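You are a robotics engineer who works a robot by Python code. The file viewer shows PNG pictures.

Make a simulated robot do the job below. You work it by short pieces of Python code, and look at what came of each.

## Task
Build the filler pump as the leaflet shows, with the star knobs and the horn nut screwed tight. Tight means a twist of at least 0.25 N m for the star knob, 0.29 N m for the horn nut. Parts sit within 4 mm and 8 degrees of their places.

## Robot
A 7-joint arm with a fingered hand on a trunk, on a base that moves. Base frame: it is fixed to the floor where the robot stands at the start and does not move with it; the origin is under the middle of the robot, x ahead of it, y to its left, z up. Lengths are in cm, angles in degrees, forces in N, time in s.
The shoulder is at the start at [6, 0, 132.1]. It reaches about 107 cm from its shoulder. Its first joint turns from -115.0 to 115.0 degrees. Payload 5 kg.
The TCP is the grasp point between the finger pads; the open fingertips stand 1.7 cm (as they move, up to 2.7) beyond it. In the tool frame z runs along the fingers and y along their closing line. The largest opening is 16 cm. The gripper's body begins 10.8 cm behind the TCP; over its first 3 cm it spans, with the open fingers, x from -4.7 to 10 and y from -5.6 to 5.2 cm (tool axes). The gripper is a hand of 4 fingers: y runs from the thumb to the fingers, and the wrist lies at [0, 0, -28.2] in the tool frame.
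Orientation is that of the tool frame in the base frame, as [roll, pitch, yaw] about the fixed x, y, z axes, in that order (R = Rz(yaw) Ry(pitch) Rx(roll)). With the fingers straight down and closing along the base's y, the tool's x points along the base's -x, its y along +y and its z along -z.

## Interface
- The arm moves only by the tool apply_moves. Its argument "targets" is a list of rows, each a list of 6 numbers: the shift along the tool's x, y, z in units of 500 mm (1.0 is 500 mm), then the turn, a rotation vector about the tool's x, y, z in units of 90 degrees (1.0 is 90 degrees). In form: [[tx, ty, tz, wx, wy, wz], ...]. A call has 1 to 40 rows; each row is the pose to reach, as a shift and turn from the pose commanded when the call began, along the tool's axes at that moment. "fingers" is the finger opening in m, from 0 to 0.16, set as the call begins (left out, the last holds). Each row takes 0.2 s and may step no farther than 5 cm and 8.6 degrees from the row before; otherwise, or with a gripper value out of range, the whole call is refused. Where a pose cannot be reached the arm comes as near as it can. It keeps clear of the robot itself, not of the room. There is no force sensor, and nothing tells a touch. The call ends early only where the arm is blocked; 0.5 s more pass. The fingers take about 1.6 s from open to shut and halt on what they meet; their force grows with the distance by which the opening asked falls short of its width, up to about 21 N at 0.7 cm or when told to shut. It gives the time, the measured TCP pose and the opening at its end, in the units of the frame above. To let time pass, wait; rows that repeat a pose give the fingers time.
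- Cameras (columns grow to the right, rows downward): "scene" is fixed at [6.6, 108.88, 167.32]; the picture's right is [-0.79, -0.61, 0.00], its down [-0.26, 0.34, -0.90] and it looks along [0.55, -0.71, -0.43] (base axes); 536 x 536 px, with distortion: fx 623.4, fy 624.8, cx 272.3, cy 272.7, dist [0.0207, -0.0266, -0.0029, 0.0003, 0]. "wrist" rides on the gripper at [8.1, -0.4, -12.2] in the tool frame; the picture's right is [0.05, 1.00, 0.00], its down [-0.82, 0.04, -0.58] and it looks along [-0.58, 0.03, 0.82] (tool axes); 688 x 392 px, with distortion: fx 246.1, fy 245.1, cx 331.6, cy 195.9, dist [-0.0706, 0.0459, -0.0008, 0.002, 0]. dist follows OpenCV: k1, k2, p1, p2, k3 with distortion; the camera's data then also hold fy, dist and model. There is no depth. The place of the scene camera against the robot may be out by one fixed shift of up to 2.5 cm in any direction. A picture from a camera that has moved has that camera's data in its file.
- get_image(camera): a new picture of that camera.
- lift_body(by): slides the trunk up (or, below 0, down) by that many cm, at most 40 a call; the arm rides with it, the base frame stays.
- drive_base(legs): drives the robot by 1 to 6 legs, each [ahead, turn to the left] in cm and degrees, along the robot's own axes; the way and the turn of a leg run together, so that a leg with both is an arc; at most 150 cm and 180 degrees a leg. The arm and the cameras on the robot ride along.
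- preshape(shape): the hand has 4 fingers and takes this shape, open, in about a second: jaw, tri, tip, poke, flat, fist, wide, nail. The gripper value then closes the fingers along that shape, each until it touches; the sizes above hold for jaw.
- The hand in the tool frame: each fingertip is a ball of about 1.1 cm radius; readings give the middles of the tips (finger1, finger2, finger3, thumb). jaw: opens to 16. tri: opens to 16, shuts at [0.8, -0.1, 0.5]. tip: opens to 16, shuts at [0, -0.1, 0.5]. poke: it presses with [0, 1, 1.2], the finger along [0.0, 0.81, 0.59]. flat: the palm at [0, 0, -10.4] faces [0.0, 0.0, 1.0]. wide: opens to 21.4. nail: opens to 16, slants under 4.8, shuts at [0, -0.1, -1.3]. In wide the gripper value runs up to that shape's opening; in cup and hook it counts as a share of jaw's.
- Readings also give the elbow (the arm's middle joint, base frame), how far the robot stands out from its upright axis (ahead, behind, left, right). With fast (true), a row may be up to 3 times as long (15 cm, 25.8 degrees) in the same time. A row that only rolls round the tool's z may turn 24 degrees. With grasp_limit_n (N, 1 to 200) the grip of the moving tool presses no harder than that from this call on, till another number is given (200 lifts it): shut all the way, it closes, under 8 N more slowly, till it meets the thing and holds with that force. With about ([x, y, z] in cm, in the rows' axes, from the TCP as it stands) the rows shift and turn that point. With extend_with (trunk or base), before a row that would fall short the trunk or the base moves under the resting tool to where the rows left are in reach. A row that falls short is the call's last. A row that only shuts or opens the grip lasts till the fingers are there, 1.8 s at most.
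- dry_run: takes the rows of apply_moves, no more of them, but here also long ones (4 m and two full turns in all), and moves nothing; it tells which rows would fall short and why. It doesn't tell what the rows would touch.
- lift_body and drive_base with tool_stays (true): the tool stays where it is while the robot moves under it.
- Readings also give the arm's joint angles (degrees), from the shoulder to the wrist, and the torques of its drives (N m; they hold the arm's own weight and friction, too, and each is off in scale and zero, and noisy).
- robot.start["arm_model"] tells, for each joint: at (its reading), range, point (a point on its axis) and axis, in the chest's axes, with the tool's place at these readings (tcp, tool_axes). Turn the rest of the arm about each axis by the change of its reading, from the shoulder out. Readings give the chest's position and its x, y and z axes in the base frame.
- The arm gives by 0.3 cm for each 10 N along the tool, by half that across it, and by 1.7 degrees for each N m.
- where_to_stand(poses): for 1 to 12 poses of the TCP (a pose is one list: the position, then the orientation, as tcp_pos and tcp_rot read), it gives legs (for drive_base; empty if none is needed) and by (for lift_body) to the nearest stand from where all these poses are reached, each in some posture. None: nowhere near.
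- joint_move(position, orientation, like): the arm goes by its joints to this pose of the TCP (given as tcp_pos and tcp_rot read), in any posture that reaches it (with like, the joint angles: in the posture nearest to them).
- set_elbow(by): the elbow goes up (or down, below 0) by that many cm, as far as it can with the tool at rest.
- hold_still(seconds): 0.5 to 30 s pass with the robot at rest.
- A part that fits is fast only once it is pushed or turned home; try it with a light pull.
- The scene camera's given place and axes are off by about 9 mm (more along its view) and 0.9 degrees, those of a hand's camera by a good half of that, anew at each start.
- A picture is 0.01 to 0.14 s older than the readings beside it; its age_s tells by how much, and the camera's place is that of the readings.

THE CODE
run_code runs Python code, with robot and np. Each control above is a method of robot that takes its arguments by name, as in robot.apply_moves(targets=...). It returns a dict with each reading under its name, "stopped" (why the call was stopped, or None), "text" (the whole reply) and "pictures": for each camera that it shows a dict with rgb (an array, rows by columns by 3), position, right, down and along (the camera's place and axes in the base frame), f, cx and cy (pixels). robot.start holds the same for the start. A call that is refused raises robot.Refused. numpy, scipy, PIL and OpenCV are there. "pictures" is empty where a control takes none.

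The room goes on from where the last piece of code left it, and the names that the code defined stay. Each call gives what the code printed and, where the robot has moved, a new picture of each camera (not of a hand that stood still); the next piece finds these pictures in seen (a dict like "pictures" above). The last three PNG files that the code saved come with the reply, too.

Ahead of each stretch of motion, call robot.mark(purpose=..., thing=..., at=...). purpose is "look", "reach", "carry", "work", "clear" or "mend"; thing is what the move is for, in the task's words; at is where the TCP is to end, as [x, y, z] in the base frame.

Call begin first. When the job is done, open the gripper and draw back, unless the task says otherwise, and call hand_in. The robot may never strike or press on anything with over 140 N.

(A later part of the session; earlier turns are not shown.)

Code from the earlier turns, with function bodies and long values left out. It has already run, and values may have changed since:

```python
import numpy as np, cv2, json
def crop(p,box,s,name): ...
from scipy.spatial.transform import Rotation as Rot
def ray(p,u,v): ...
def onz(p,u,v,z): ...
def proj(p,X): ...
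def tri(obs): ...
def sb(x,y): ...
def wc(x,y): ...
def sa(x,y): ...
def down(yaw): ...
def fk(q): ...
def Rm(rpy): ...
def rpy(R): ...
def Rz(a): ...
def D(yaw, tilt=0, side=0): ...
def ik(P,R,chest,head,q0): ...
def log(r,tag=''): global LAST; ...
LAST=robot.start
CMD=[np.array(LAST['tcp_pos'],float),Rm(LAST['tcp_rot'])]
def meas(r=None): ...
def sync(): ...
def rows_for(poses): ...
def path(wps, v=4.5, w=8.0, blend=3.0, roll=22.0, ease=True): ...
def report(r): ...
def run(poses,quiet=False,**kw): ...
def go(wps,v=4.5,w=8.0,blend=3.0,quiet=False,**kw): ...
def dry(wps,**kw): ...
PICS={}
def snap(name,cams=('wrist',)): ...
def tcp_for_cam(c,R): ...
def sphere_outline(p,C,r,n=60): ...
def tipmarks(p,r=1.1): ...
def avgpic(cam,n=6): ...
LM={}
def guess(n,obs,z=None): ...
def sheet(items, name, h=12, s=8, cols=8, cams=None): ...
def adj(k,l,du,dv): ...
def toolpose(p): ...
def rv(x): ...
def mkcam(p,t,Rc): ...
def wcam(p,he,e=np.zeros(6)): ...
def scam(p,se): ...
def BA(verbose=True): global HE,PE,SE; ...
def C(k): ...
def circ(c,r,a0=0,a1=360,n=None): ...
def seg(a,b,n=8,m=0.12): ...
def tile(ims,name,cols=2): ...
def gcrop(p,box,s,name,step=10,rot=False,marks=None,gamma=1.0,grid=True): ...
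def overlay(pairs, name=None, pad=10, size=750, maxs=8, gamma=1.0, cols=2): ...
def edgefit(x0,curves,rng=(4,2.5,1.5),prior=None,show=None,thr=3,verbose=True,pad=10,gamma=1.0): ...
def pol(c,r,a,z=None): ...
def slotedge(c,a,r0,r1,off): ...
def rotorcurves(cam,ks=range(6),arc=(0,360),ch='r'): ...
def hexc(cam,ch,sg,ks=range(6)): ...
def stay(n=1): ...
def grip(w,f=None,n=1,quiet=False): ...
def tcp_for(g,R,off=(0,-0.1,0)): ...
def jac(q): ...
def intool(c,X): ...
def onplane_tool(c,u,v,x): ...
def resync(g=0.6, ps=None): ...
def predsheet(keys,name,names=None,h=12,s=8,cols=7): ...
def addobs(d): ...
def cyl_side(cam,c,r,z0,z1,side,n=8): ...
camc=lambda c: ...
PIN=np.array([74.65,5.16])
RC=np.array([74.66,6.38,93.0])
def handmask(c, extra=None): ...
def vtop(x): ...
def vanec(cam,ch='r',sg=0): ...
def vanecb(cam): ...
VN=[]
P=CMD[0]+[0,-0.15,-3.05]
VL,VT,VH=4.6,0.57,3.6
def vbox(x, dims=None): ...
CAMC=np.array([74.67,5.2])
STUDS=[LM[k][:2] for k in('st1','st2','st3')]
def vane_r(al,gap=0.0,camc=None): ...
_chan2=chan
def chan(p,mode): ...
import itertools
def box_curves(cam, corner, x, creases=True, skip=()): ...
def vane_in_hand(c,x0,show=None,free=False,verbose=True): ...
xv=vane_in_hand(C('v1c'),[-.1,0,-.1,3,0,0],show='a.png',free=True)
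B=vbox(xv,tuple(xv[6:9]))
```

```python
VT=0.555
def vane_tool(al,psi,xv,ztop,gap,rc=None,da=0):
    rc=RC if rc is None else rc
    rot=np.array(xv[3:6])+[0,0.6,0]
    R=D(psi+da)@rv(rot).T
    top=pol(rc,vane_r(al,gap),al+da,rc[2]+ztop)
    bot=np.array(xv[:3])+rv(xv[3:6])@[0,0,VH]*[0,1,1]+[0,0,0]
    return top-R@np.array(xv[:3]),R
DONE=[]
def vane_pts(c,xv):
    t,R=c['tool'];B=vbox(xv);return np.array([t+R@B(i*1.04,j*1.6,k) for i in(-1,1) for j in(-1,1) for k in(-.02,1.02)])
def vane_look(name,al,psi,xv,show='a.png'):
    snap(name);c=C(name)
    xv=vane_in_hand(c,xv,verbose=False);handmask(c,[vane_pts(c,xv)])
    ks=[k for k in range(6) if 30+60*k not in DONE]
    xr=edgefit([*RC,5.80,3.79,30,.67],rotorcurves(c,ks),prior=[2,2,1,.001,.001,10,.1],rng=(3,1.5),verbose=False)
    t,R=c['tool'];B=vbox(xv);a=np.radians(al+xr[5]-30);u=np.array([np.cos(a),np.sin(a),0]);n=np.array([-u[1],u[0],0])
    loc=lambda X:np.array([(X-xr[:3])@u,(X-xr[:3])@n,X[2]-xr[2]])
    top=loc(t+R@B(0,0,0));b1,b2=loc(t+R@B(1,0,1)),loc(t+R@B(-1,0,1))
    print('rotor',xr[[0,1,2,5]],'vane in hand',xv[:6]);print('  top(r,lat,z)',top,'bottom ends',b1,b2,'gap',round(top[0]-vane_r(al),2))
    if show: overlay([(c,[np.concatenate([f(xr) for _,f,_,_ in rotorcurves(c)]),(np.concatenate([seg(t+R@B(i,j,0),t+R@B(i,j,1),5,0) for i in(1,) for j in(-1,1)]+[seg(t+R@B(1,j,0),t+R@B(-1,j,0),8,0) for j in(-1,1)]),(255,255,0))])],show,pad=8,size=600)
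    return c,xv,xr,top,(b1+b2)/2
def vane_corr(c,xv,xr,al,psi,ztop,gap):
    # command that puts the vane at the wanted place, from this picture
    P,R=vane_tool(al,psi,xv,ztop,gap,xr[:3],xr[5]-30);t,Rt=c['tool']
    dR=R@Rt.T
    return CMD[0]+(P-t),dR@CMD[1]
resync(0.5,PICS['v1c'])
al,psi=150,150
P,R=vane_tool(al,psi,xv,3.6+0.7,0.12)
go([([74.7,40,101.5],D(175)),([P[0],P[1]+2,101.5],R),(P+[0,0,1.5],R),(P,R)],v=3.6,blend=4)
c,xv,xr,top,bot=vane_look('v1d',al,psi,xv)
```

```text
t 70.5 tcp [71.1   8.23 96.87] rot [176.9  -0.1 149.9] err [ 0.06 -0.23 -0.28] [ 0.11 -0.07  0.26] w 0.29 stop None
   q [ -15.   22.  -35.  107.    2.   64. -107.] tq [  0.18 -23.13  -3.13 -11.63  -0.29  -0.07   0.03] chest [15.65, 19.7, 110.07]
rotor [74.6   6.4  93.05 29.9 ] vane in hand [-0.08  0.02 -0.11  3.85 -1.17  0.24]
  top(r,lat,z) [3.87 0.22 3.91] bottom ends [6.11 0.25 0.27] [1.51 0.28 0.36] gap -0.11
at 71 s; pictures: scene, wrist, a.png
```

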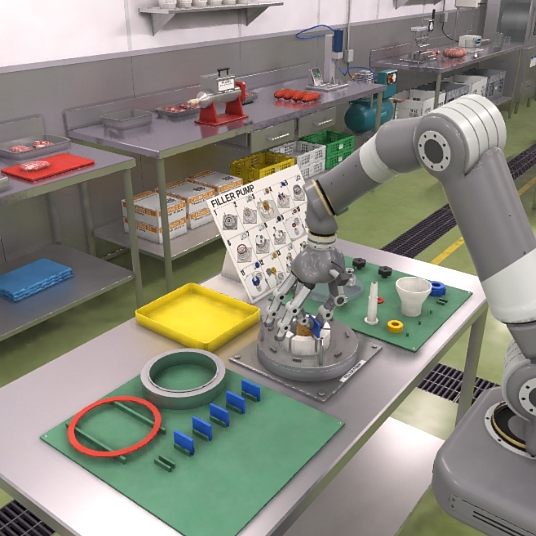

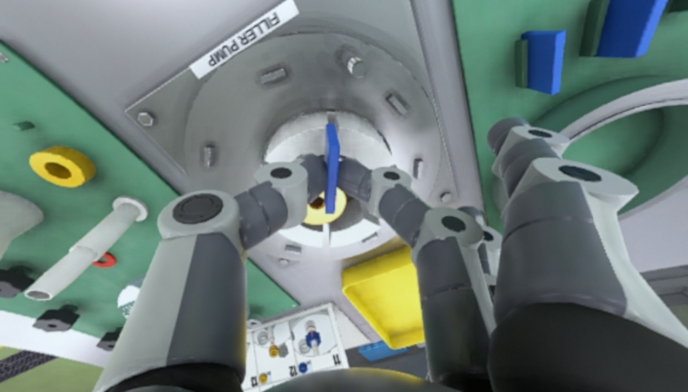

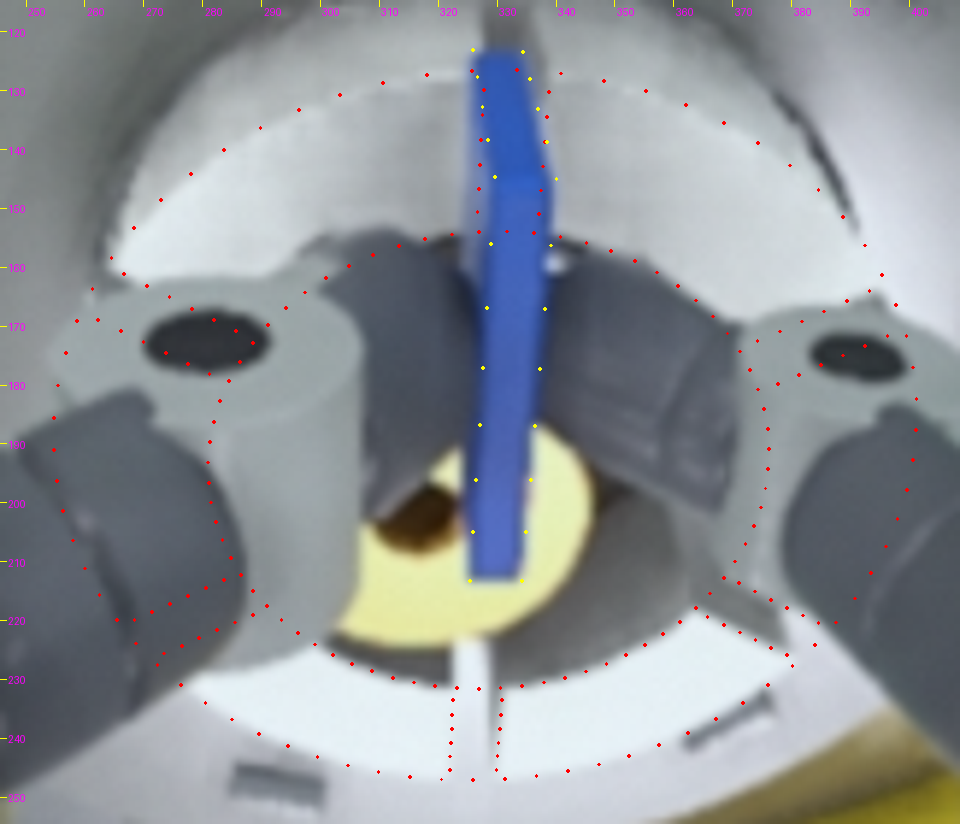

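```python
xv=vane_in_hand(C('v1c'),[-.1,0,-.1,3,0,0],verbose=False)
def vane_look(name,al,xv,show='a.png'):
    snap(name);c=C(name)
    xn=vane_in_hand(c,xv,verbose=False);handmask(c,[vane_pts(c,xv)])
    ks=[k for k in range(6) if 30+60*k not in DONE]
    xr=edgefit([*RC,5.80,3.79,30,.67],rotorcurves(c,ks),prior=[2,2,1,.001,.001,10,.1],rng=(3,1.5),verbose=False)
    t,R=c['tool'];B=vbox(xv);a=np.radians(al+xr[5]-30);u=np.array([np.cos(a),np.sin(a),0]);n=np.array([-u[1],u[0],0])
    loc=lambda X:np.array([(X-xr[:3])@u,(X-xr[:3])@n,X[2]-xr[2]])
    top=loc(t+R@B(0,0,0));b1,b2=loc(t+R@B(1,0,1)),loc(t+R@B(-1,0,1))
    print('rotor',xr[[0,1,2,5]],'vane change in hand',xn[:6]-xv[:6]);print('  top(r,lat,z)',top,'bottom ends',b1,b2,'gap',round(top[0]-vane_r(al),2))
    if show: overlay([(c,[np.concatenate([f(xr) for _,f,_,_ in rotorcurves(c)]),(np.concatenate([seg(t+R@B(i,j,0),t+R@B(i,j,1),5,0) for i in(1,) for j in(-1,1)]+[seg(t+R@B(1,j,0),t+R@B(-1,j,0),8,0) for j in(-1,1)]),(255,255,0))])],show,pad=8,size=600)
    return c,xr,top,(b1+b2)/2
P,R=vane_corr(c,xv,xr,al,psi,3.6+0.25,0.12);print(P-CMD[0])
run([(P,R)])
c,xr,top,bot=vane_look('v1e',al,xv)
```

```text
[-0.06  0.3  -0.12]
t 71.1 tcp [71.03  8.55 96.88] rot [176.9   0.  149.5] err [ 0.05 -0.21 -0.15] [ 0.11 -0.27  0.2 ] w 0.29 stop None
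   q [ -16.   22.  -35.  108.    2.   64. -106.] tq [  0.13 -22.68  -2.95 -12.02  -0.28   0.07   0.04] chest [15.64, 19.7, 110.07]
rotor [74.66  6.44 93.05 29.99] vane change in hand [-0.03  0.01  0.06  0.92 -0.45  0.41]
  top(r,lat,z) [4.19 0.01 3.95] bottom ends [ 6.44 -0.01  0.32] [1.84 0.01 0.39] gap 0.2
at 71 s; pictures: scene, wrist, a.png
```

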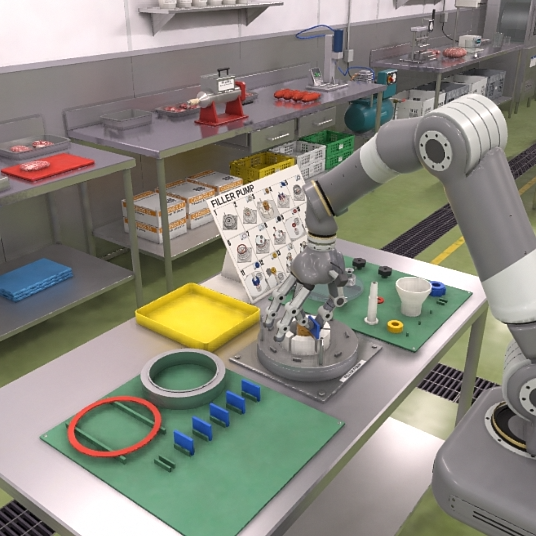

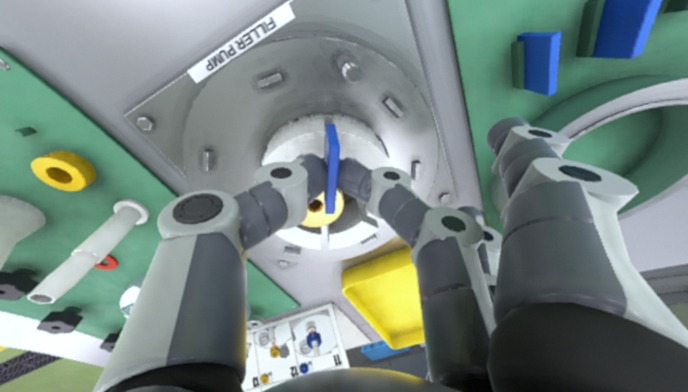

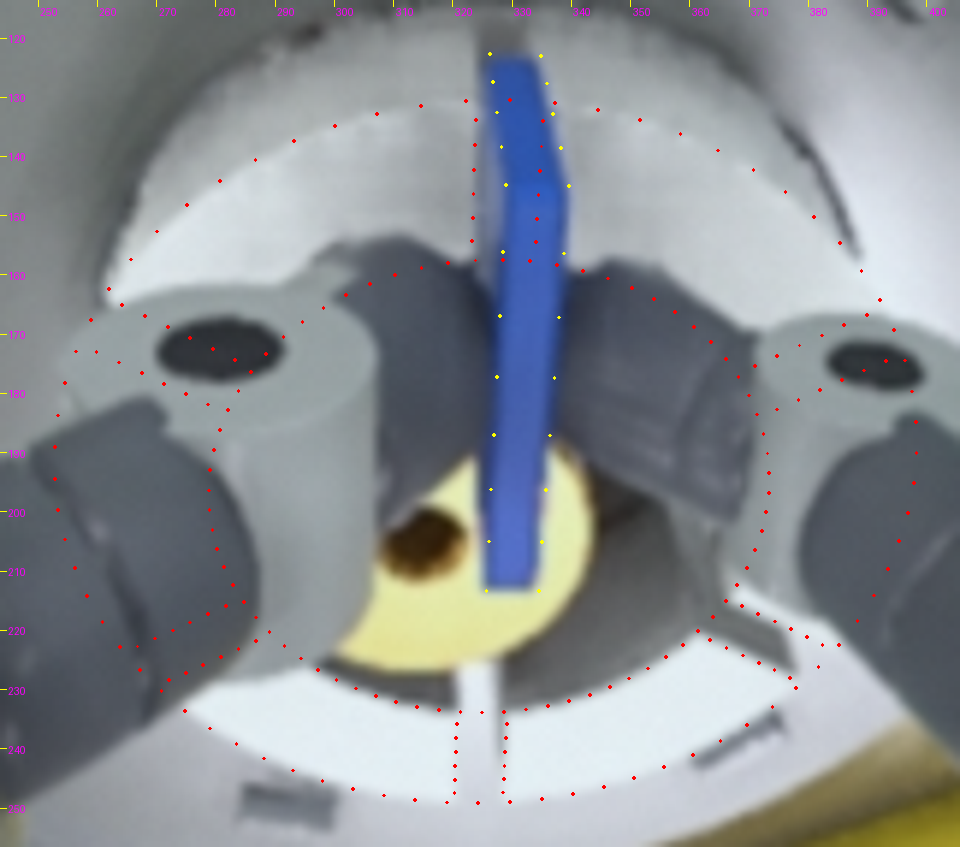

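```python
def vane_insert(al,top,bot,zend=1.95,gap=0.02):
    u=pol([0,0,0],1,al);n=pol([0,0,0],1,al+90)
    lat=-bot[1]*n;dz=zend-top[2];dr=gap-(top[0]-vane_r(al))
    dr0=max(0,0.12-(top[0]-vane_r(al)))
    p0=CMD[0].copy();R=CMD[1]
    robot.mark(purpose="carry",thing="vane into its slot",at=(p0+[0,0,dz]).tolist())
    run([(p0+lat+dr0*u+[0,0,-.15],R),(p0+lat+dr0*u+[0,0,-.55],R),(p0+lat+dr0*u+[0,0,-1.0],R),(p0+lat+(dr+dr0)/2*u+[0,0,(dz-1)/2],R),(p0+lat+dr*u+[0,0,dz],R)])
vane_insert(al,top,bot)
c,xr,top,bot=vane_look('v1f',al,xv)
```

```text
t 72.4 tcp [71.15  8.64 94.95] rot [176.9   0.  149.4] err [ 0.02 -0.03 -0.08] [ 0.11 -0.27  0.1 ] w 0.3 stop None
   q [ -15.   24.  -34.  109.    4.   61. -106.] tq [ -0.72 -22.78  -2.07 -10.95   0.07   0.11   0.05] chest [15.61, 19.69, 110.07]
rotor [74.6   6.46 93.11 29.86] vane change in hand [-0.1   0.07  0.15  4.25 -0.3  -0.25]
  top(r,lat,z) [ 4.02 -0.16  2.  ] bottom ends [ 6.27 -0.17 -1.62] [ 1.67 -0.16 -1.57] gap 0.03
at 72 s; pictures: scene, wrist, a.png
```

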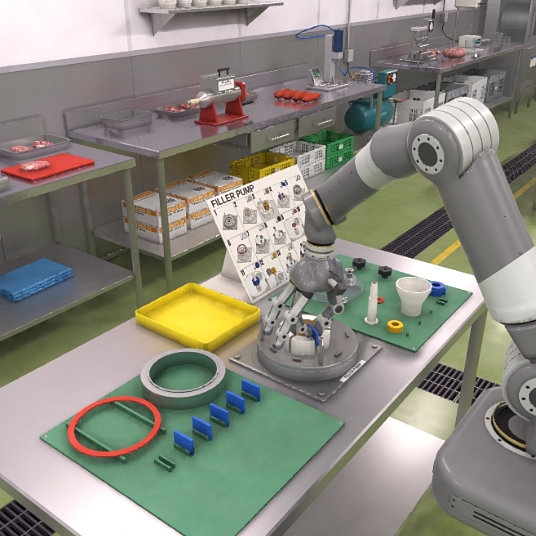

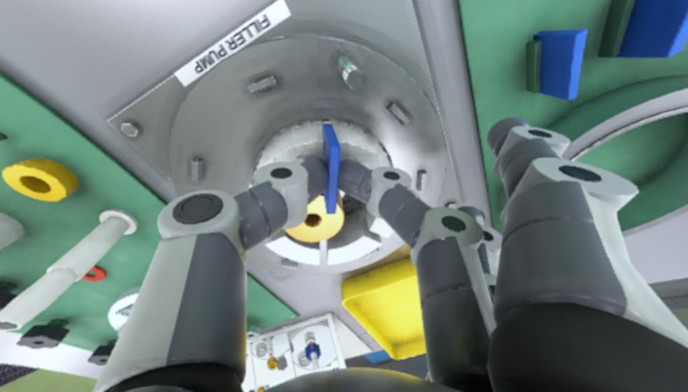

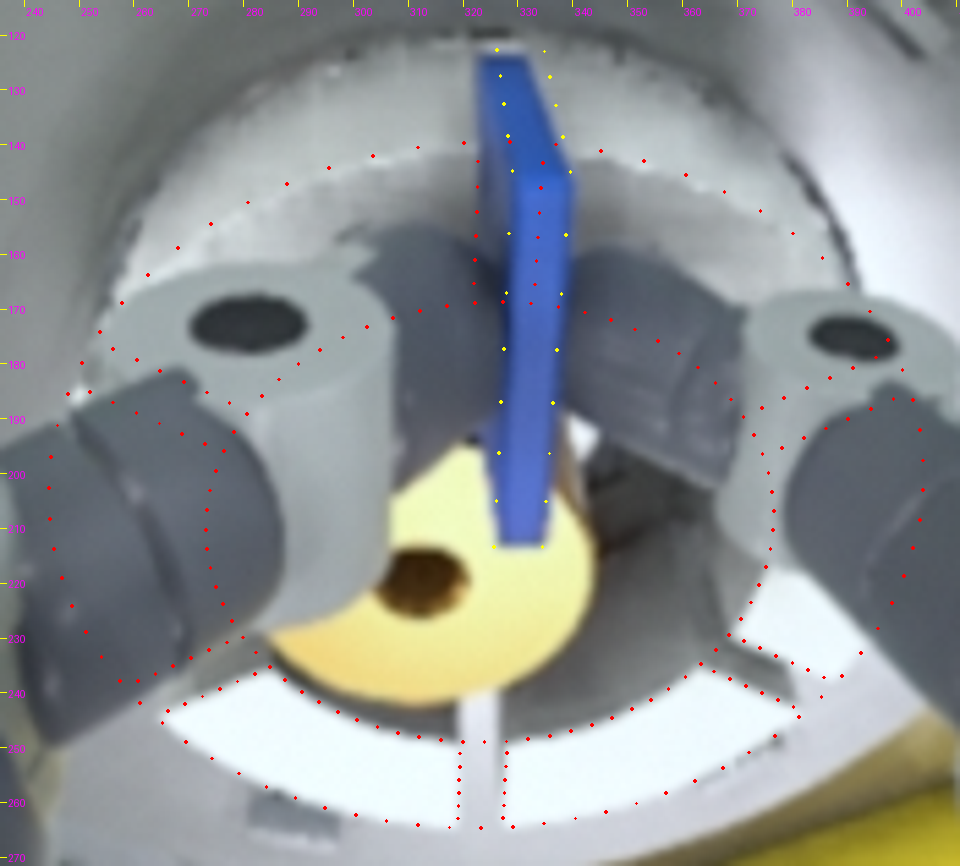

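```python
def seated_vanes(name,als,show='a.png',use_scene=True):
    c=handmask(C(name));ks=[k for k in range(6) if 30+60*k not in als]
    ex=[]
    for a in als:
        cc=pol(RC,vane_r(a),a);ex.append(np.array([cc+D(a)@[i*2.5,j*.5,k] for i in(-1,1) for j in(-1,1) for k in(0,3.6)]))
    cm=handmask(C(name),ex)
    xr=edgefit([*RC,5.80,3.79,30,.67],rotorcurves(cm,ks),prior=[2,2,1,.001,.001,10,.1],rng=(3,1.5),verbose=False)
    xc=edgefit([*CAMC,92.9,2.4],[(cm,lambda x:circ(x[:3],x[3]),'rb',-1)],prior=[1,1,.001,.001],rng=(3,1.5),verbose=False)
    off=xr[:3]-RC;xc=edgefit([*xc[:2],92.9+off[2],2.4],[(cm,lambda x:circ(x[:3],x[3]),'rb',-1)],prior=[1,1,.001,.001],rng=(2,1.5),verbose=False)
    print('rotor',xr[[0,1,2,5]],'cam',xc[:2]-off[:2]);L=[];out={}
    for a in als:
        def corner(x,a=a):
            cc=pol(xr[:3],x[0],a+xr[5]-30)+x[1]*pol([0,0,0],1,a+90)+[0,0,x[2]];Rv=D(a+x[3])
            return lambda i,j,k:cc+Rv@np.array([i*VL/2,j*VT/2,k*VH])
        x0=[vane_r(a),0,-0.03,0]
        x=edgefit(x0,box_curves(c,corner,x0,True),prior=[1,.1,.001,2],rng=(4,2,1.5),verbose=False,thr=6)
        B=corner(x);rr=max(np.linalg.norm((B(1,j,0)-off)[:2]-PIN) for j in(-1,1))
        print(' slot',a,'gap',round(x[0]-vane_r(a),2),'lat',round(x[1],2),'outer r from pin',round(rr,2));out[a]=x
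        L.append(np.array([B(i,j,0) for i in(-1,1) for j in(-1,1)]))
    if show: overlay([(c,[circ(xr[:3],5.8,n=36),(np.concatenate(L),(255,255,0))])],show,pad=25,size=620)
    return out
robot.mark(purpose="clear",thing="vane 1 of 6",at=(CMD[0]+[0,0,5]).tolist())
grip(2.1)
go([(CMD[0]+[0,0,5.5],CMD[1])],v=2.5,blend=1.5)
snap('v1g',('wrist','scene'));DONE.append(150)
seated_vanes('v1g',DONE)
gcrop(PICS['v1g_s'],(255,280,365,385),8,'b.png',10);
```

```text
t 73.9 tcp [71.05  8.78 95.08] rot [177.    0.  149.5] err [-0.08  0.11  0.05] [ 0.03 -0.22  0.2 ] w 2.46 stop None
   q [ -15.   24.  -34.  108.    4.   61. -106.] tq [  0.86 -20.67  -3.4   -9.86  -0.67  -0.02   0.03] chest [15.61, 19.72, 110.07]
   tips [[3.07, 11.73, -0.82], [-0.04, 2.07, 0.55], [-2.99, 12.44, -1.36], [0.02, -2.54, 0.39]]
t 75.0 tcp [ 71.07   8.59 100.44] rot [177.    0.  149.4] err [-0.06 -0.08 -0.09] [ 0.03 -0.22  0.1 ] w 2.02 stop None
   q [ -17.   20.  -37.  106.   -2.   69. -106.] tq [  0.86 -21.25  -2.09 -12.78  -0.1    0.09  -0.05] chest [15.68, 19.53, 110.15]
rotor [74.66  6.36 93.04 30.  ] cam [74.74  5.32]
 slot 150 gap 0.1 lat -0.05 outer r from pin 7.12
at 75 s; pictures: scene, wrist, a.png, b.png
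```

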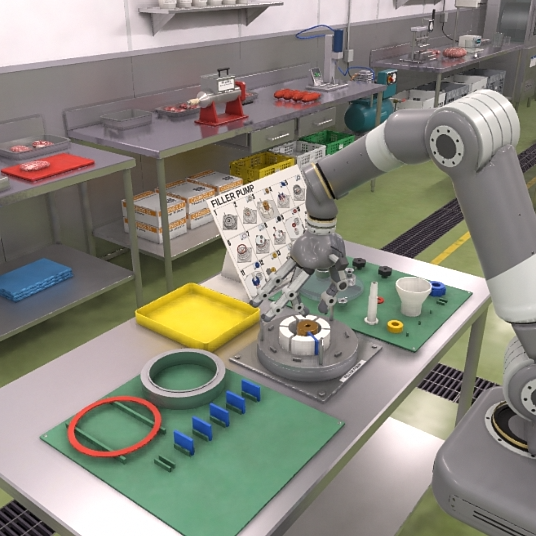

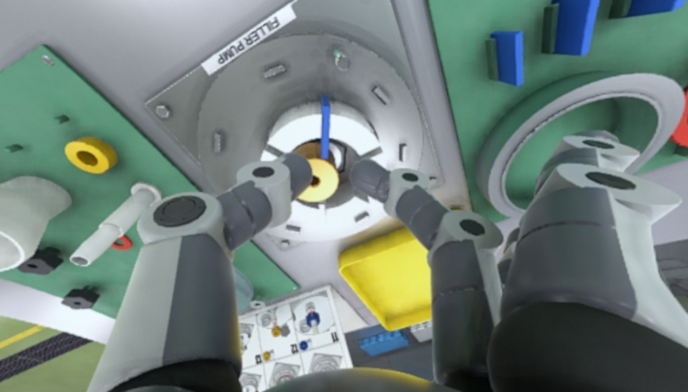

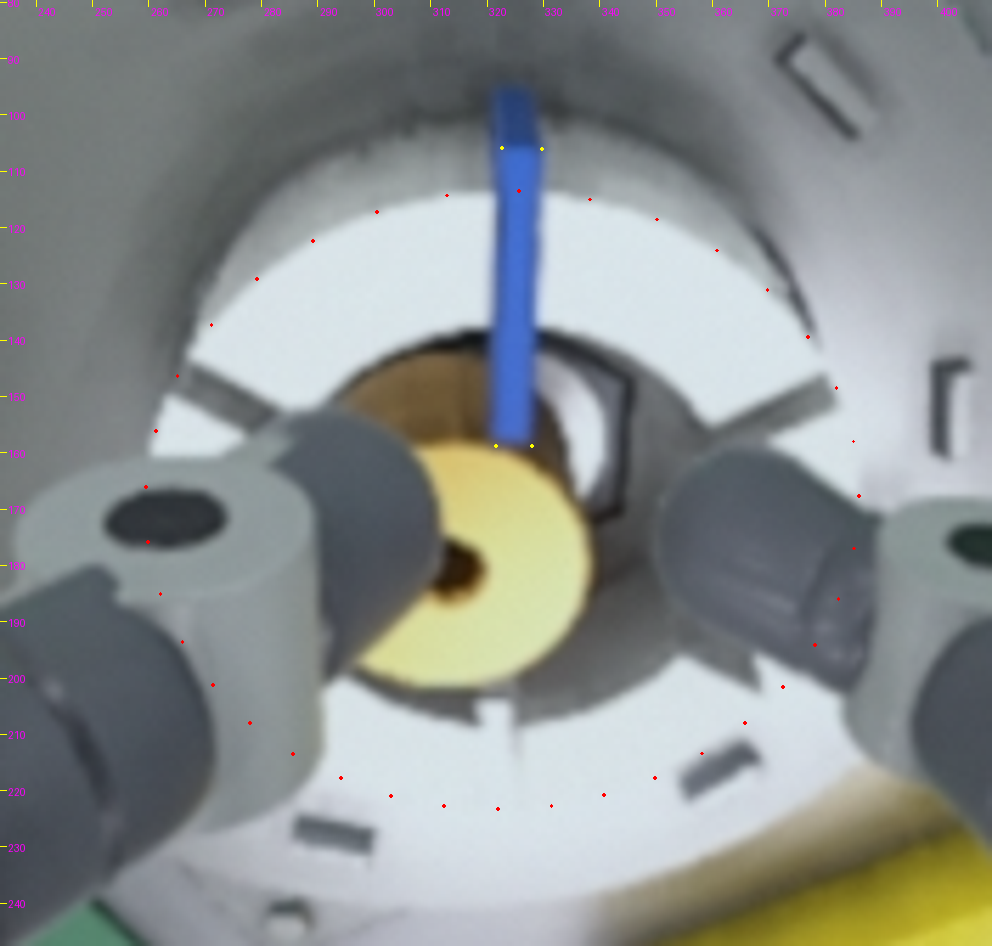

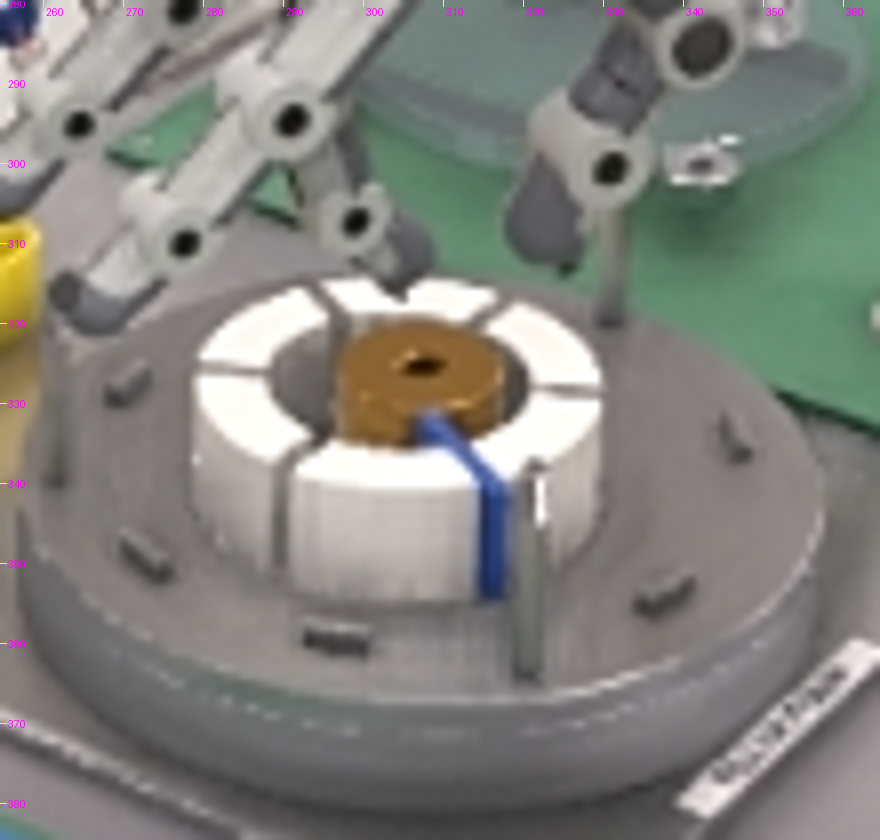

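```python
def vane_pick(n,i,xoff,via=()):
    R=D(180);v=VN[i];P=np.array([74.73+xoff,26.21+5*i+0.04,92.0])
    robot.mark(purpose="reach",thing=f"vane {n} of 6",at=[P[0],P[1],89.0])
    go(list(via)+[([P[0],max(P[1]-14,20),100],R),(P+[0,0,3.0],R),(P,R)],v=4.0,blend=5,fingers=0.021)
    snap(f'v{n}a');c=handmask(C(f'v{n}a'))
    x=edgefit([74.73,26.21+5*i,89.07,4.6,.57,0],vanecb(c),prior=[1,1,.001,.1,.05,5],rng=(4,2,1.5),verbose=False);g=intool(c,x[:3]);print('vane in tool',g,'ang',round(x[5],1))
    assert abs(g[1])<.5 and abs(g[0]-xoff)<.5 and abs(x[5])<4
    P=CMD[0]+CMD[1]@(g-[xoff,-0.06,-0.15])
    go([(P,CMD[1])],v=1.2,blend=1,quiet=True)
    grip(0,10,quiet=True)
    robot.mark(purpose="carry",thing=f"vane {n} of 6",at=[74.7,6.4,95])
    go([(CMD[0]+[0,0,5.5],CMD[1])],v=1.8,blend=1.5)
    snap(f'v{n}c');xv=vane_in_hand(C(f'v{n}c'),[xoff,0,-.15,3,0,0],show='b.png')
    return xv
def vane_carry(n,al,psi,xv,via=None):
    P,R=vane_tool(al,psi,xv,3.6+0.6,0.12)
    robot.mark(purpose="carry",thing=f"vane {n} of 6",at=(P-[0,0,2.2]).tolist())
    p0=CMD[0];mid=D(180+(psi-180)*.3)
    go([([p0[0],p0[1]-min(8,(p0[1]-P[1])*.25),101.5],mid),([P[0],P[1]+1.5,101.5],R),(P+[0,0,1.5],R),(P,R)],v=3.6,blend=4)
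    return vane_look(f'v{n}d',al,xv)
xv=vane_pick(2,4,-0.6)
al,psi=330,150
```

```text
t 77.9 tcp [74.21 46.6  92.04] rot [180.   -0.2 179.9] err [0.08 0.35 0.04] [ 0.   0.2 -0.1] w 2.02 stop None
   q [-42.  36. -20.  92.  -3.  65. -91.] tq [  1.07 -29.35  -2.2  -11.67  -0.19  -0.11  -0.04] chest [15.69, 19.57, 110.11]
vane in tool [-0.47 -0.25  2.89] ang 0.7
   tips [[3.02, 11.34, -0.59], [0.04, 1.12, 0.63], [-3.02, 11.32, -0.44], [-0.02, -1.2, 0.41]]
t 81.9 tcp [74.05 46.08 94.53] rot [179.8   0.  179.9] err [0.05 0.02 0.07] [ 0.2 -0.  -0.1] w 0.21 stop None
   q [-43.  33. -21.  92.  -5.  67. -92.] tq [  0.63 -27.82  -2.39 -12.32  -0.38   0.03  -0.03] chest [15.67, 19.55, 110.18]
fit [-0.76, 0.092, -0.191, 3.991, -0.539, -0.081, 4.6, 0.557, 3.6] n [16, 7, 16, 3, 3, 3, 10, 8] med 0.13
at 82 s; pictures: scene, wrist, b.png
```

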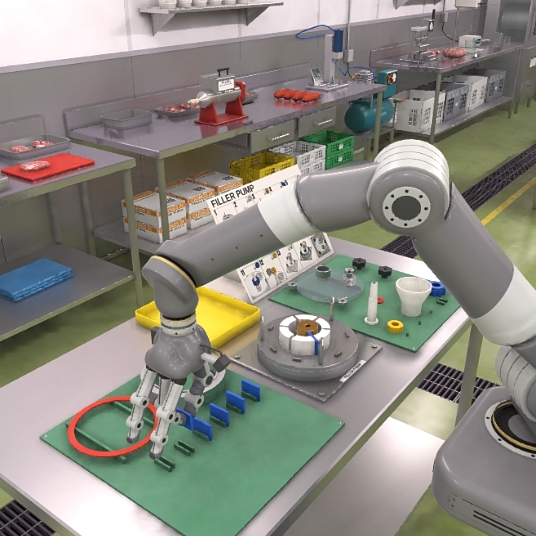

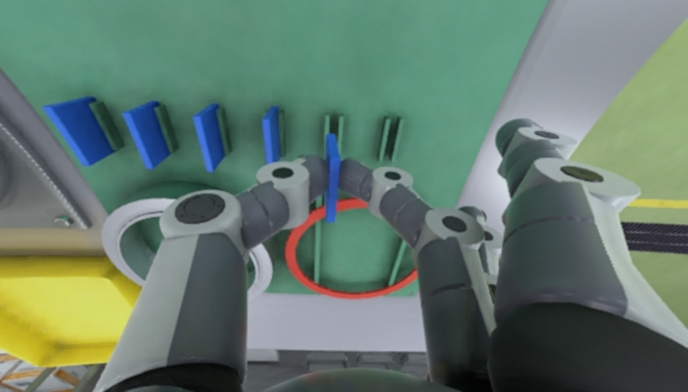

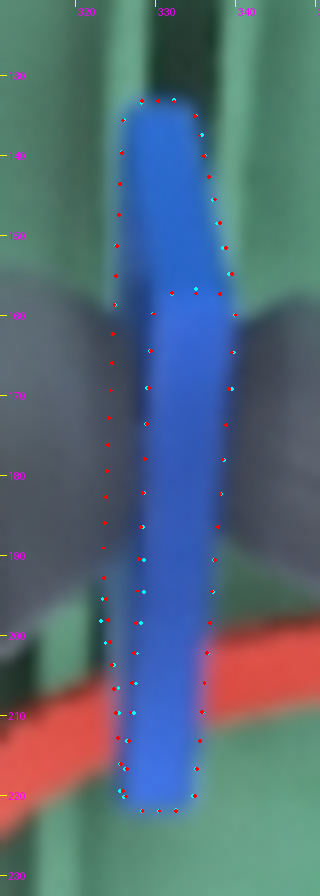

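```python
def path2(wps,v=3.6,blend=4,w=8.0,tail=None,vt=0.8):
    # fast to the last waypoint but one, then slow to the last
    ps=path(wps[:-1],v,w,blend);a,Ra=ps[-1];b,Rb=np.array(wps[-1][0],float),wps[-1][1]
    n=max(1,int(np.ceil(np.linalg.norm(b-a)/vt)));rvv=Rot.from_matrix(Ra.T@Rb).as_rotvec()
    return ps+[(a+(b-a)*k/n,Ra@Rot.from_rotvec(rvv*k/n).as_matrix()) for k in range(1,n+1)]
def vane_carry(n,al,psi,xv):
    P,R=vane_tool(al,psi,xv,3.6+0.45,0.12)
    robot.mark(purpose="carry",thing=f"vane {n} of 6",at=(P-[0,0,2.2]).tolist())
    p0=CMD[0];mid=D(180+(psi-180)*.25)
    run(path2([([p0[0],p0[1]-min(8,(p0[1]-P[1])*.15),101.5],mid),([P[0],P[1]+1.5,101.5],R),(P+[0,0,2.4],R),(P,R)],vt=.6))
    return vane_look(f'v{n}d',al,xv)
c,xr,top,bot=vane_carry(2,al,psi,xv)
```

```text
t 86.1 tcp [78.53  4.08 96.74] rot [176.1   0.  150.2] err [-0.02  0.04 -0.11] [-0.05  0.1   0.28] w 0.21 stop None
   q [  -7.   34.  -32.   91.    4.   72. -114.] tq [  0.44 -28.16  -3.82 -11.92  -0.15  -0.06   0.  ] chest [15.68, 19.54, 110.11]
rotor [74.63  6.36 93.1  30.  ] vane change in hand [-0.07  0.02  0.1   0.26 -0.39 -0.13]
  top(r,lat,z) [5.28 0.02 3.8 ] bottom ends [ 3.01 -0.    0.18] [7.61 0.02 0.22] gap 0.1
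at 86 s; pictures: scene, wrist, a.png
```

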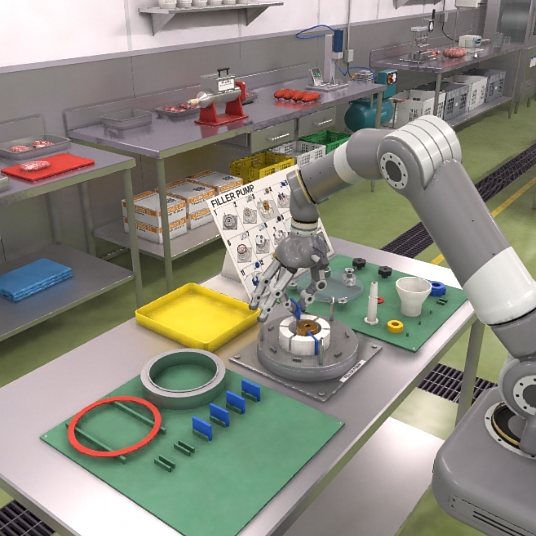

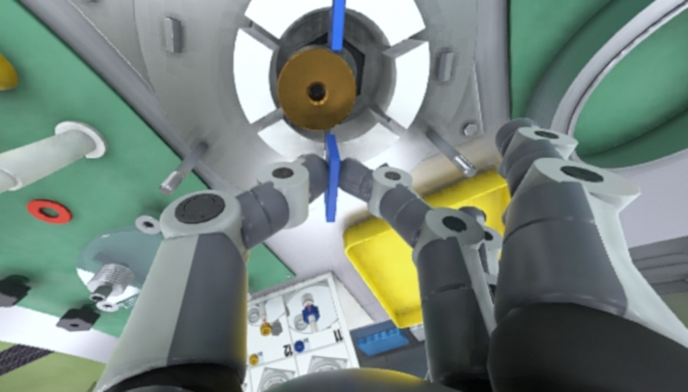

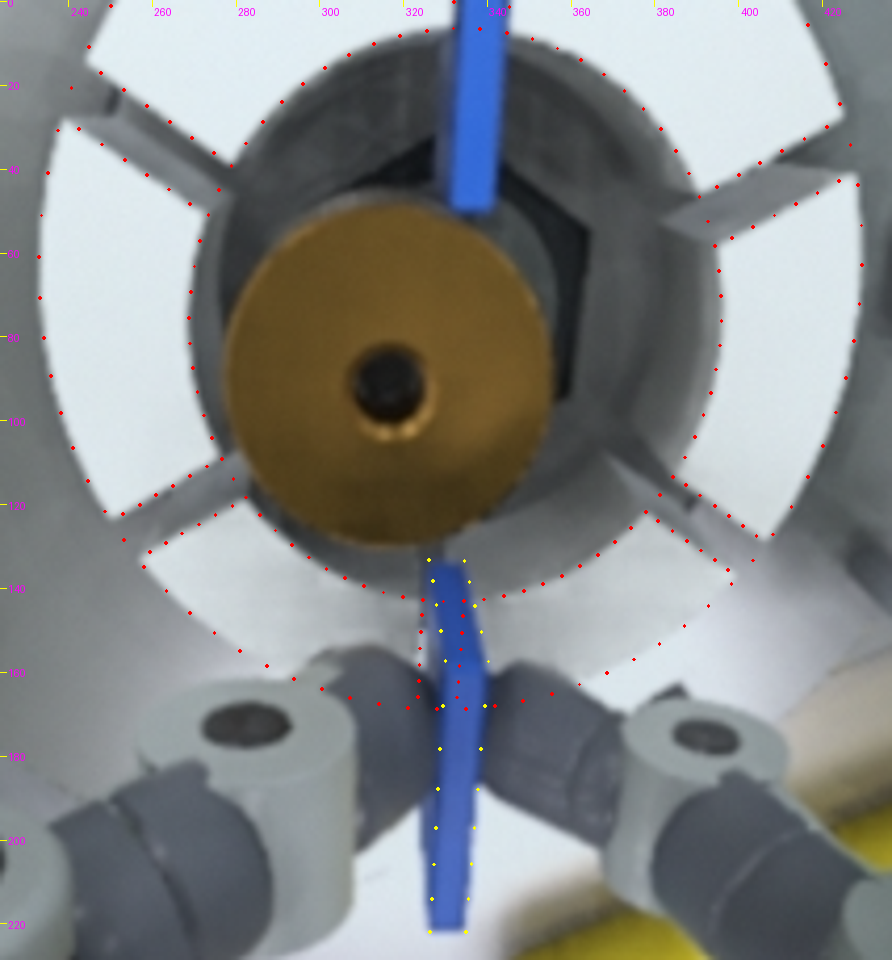

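```python
off=xr[:3]-RC
xc=edgefit([*(CAMC+off[:2]),92.8+off[2],2.4],[(dict(c,mask=np.zeros((392,688),bool)),lambda x:circ(x[:3],x[3]),'rb',-1)],prior=[1,1,.001,1],rng=(3,1.5),show='a.png',pad=20)
xh=edgefit([*xc[:2],92.9+off[2],.66],[(c,lambda x:circ(x[:3],x[3],n=30),'r',1)],prior=[1,1,.001,1],rng=(2,1.5))
print(xc[:3]-off,xh[:3]-off)
print(onz(c,336.3,49.8,92.97+off[2])-off,np.linalg.norm((onz(c,331.2,49.8,92.97+off[2])-xc[:3])[:2]))
t,Rt=c['tool'];B=vbox(xv);print([np.linalg.norm((t+Rt@B(1,j,1)-xc[:3])[:2]) for j in(-1,1)])
```

```text
fit [74.642, 5.224, 92.9, 2.419] n [71] med 0.12
fit [74.65, 5.239, 93.0, 0.675] n [11] med 0.02
[74.67  5.25 92.8 ] [74.68  5.26 92.9 ]
[73.1   7.34 92.97] 2.5038080682510855
[np.float64(2.5352452043499647), np.float64(2.7368672257360362)]
at 86 s; pictures: a.png
```

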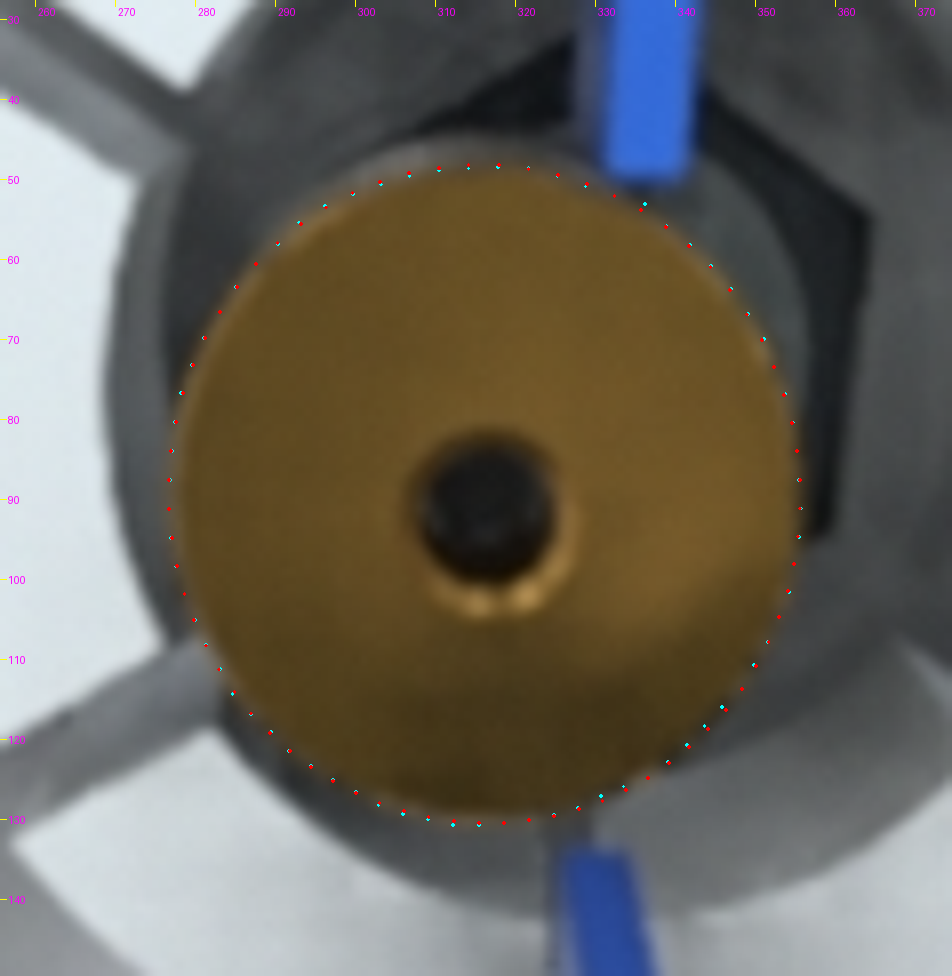

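```python
CAMC=np.array([74.67,5.24])
vane_insert(al,top,bot,gap=-0.06)
c,xr,top,bot=vane_look('v2f',al,xv)
```

```text
t 87.5 tcp [78.43  4.25 95.09] rot [176.2   0.2 150.3] err [0.02 0.13 0.09] [-0.24 -0.03  0.38] w 0.17 stop None
   q [  -7.   35.  -33.   92.    6.   70. -114.] tq [  0.02 -26.74  -3.75 -10.77  -0.17   0.18   0.05] chest [15.67, 19.56, 110.16]
rotor [74.6   6.43 93.04 29.99] vane change in hand [-0.41  0.02  0.66 -1.24 -4.3   0.38]
  top(r,lat,z) [5.18 0.06 2.2 ] bottom ends [ 2.92  0.03 -1.43] [ 7.52  0.06 -1.37] gap 0.01
at 87 s; pictures: scene, wrist, a.png
```

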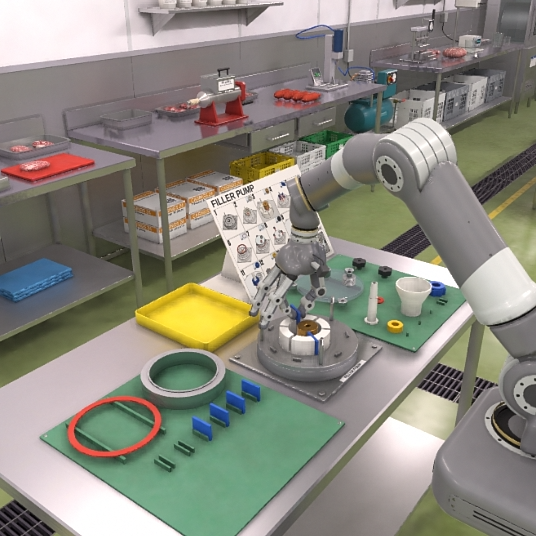

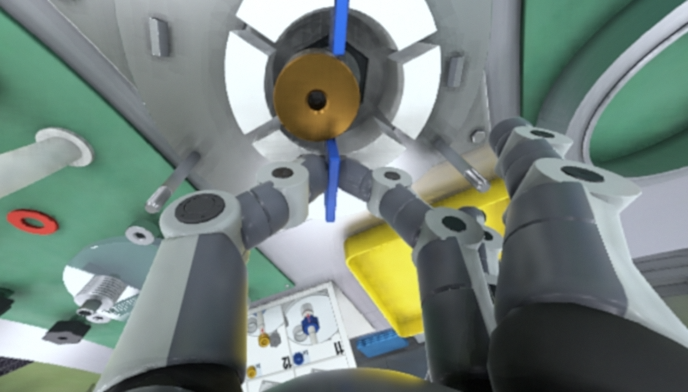

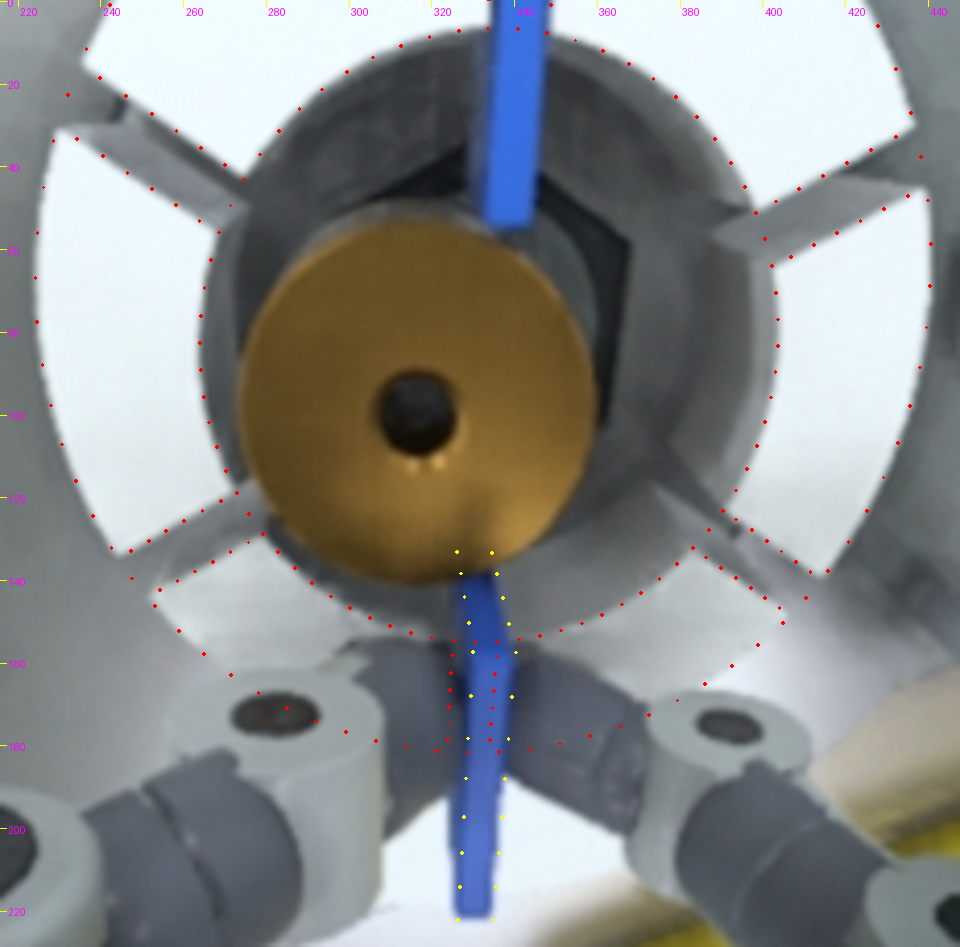

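```python
def vane_release(n,al):
    robot.mark(purpose="clear",thing=f"vane {n} of 6",at=(CMD[0]+[0,0,5]).tolist())
    grip(2.1,quiet=True)
    go([(CMD[0]+[0,0,5.5],CMD[1])],v=2.5,blend=1.5)
    snap(f'v{n}g',('wrist','scene'));DONE.append(al)
    seated_vanes(f'v{n}g',DONE)
    gcrop(PICS[f'v{n}g_s'],(255,290,365,385),7,'b.png',10)
vane_release(2,al)
```

```text
tips [[2.99, 12.21, -1.23], [0.01, 2.16, 0.6], [-3.0, 12.39, -1.36], [-0.07, -2.67, 0.38]]
t 90.1 tcp [ 78.42   4.3  100.36] rot [175.8   0.3 149.8] err [ 0.01  0.18 -0.14] [ 0.06 -0.31 -0.12] w 2.13 stop None
   q [  -8.   31.  -34.   89.    1.   77. -114.] tq [  1.03 -26.92  -3.56 -12.81  -0.21   0.06  -0.02] chest [15.7, 19.54, 110.15]
rotor [74.67  6.41 92.97 30.02] cam [74.65  5.27]
 slot 150 gap 0.11 lat -0.05 outer r from pin 7.16
 slot 330 gap 0.38 lat 0.0 outer r from pin 7.37
at 90 s; pictures: scene, wrist, a.png, b.png
```

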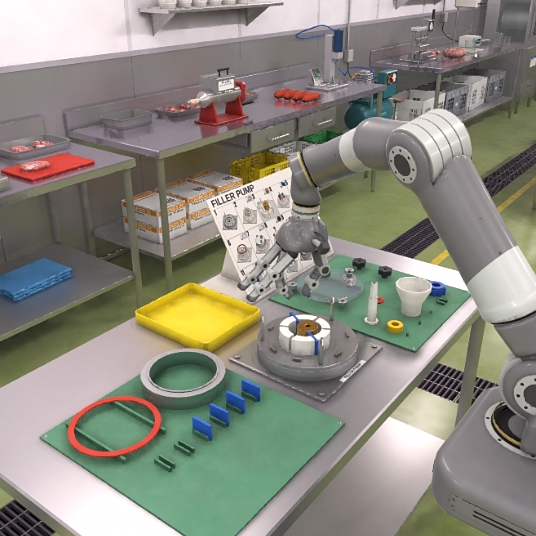

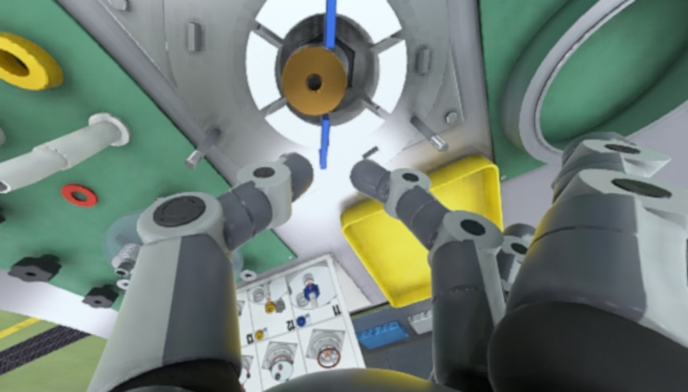

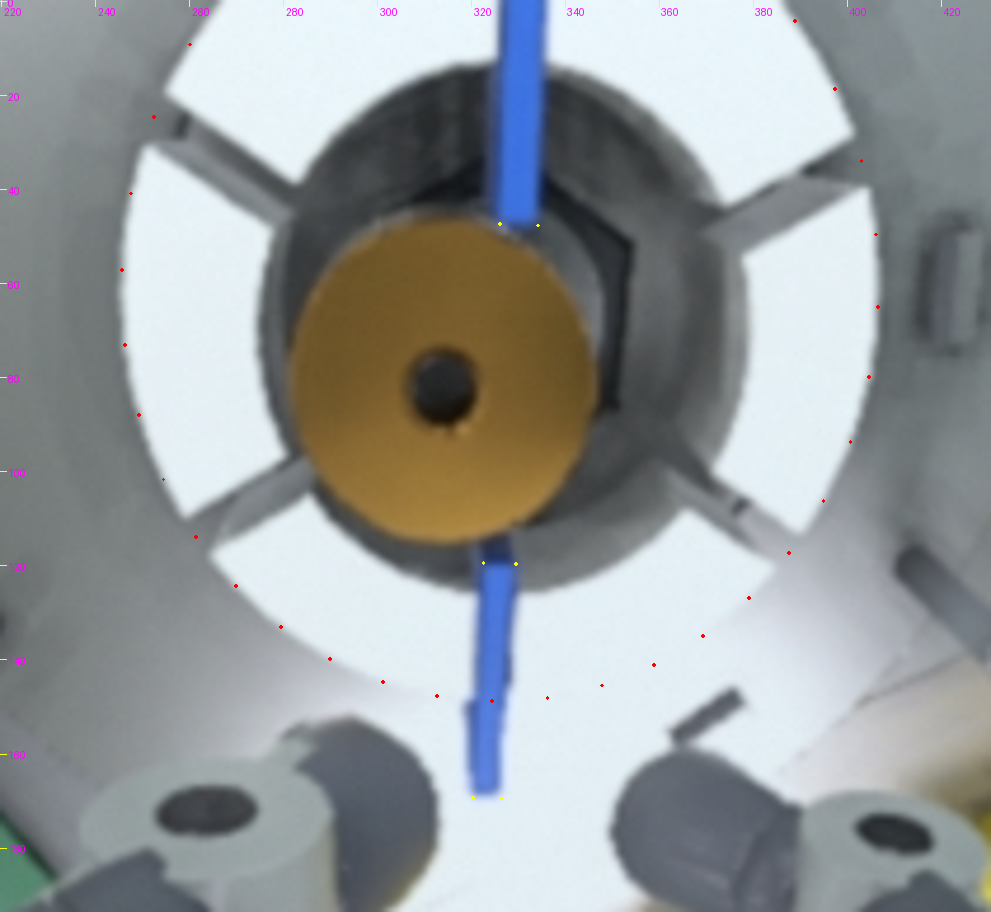

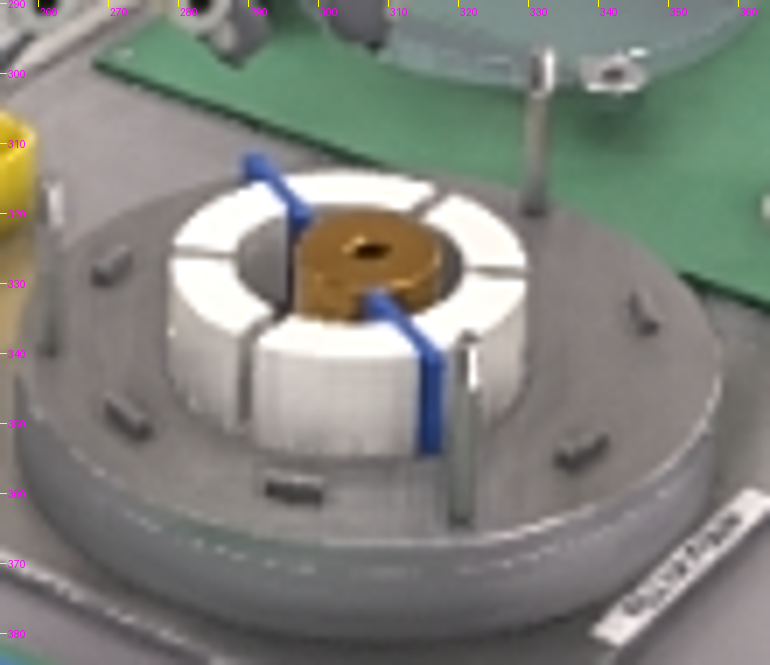

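```python
def nudge(al,gap,psi,which='thumb',over=0.1,z=92.2,rb=1.15):
    R=D(psi);tp=np.array(LAST['fingertips'][3 if which=='thumb' else 1]);tp=np.array([0,tp[1],0])
    r_end=vane_r(al)+VL/2
    at=lambda r,zz:pol(RC,r,al,zz)-R@tp
    r0=r_end+gap+rb+0.55
    robot.mark(purpose="work",thing="vane (push it against the cam)",at=at(r_end+rb-over,z).tolist())
    ps=path2([(at(r0,max(97.5,CMD[0][2]-2)),R),(at(r0,z+1.6),R),(at(r0,z),R)],v=2.2,blend=2,vt=.8)
    n=4;ps+=[(at(r0+(r_end+rb-over-r0)*k/n,z),R) for k in range(1,n+1)]
    run(ps)
    return at
at=nudge(330,0.38,150)
snap('n2',('wrist','scene'));seated_vanes('n2',DONE);print(LAST['fingertips'])
```

```text
t 92.9 tcp [83.41  4.13 92.29] rot [179.9   0.1 150.2] err [ 0.2  -0.02  0.09] [ 0.04 -0.14  0.2 ] w 2.13 stop None
   q [  -7.   44.  -32.   81.    4.   73. -110.] tq [  0.32 -30.77  -4.44 -11.12  -0.38   0.34  -0.01] chest [15.7, 19.54, 110.14]
rotor [74.7   6.42 93.08 30.03] cam [74.67  5.26]
 slot 150 gap 0.0 lat 0.0 outer r from pin 7.04
 slot 330 gap -0.01 lat -0.05 outer r from pin 6.98
[[2.97, 12.42, -1.45], [0.01, 2.16, 0.6], [-3.04, 12.14, -1.2], [0.04, -2.34, 0.39]]
at 93 s; pictures: scene, wrist, a.png
```

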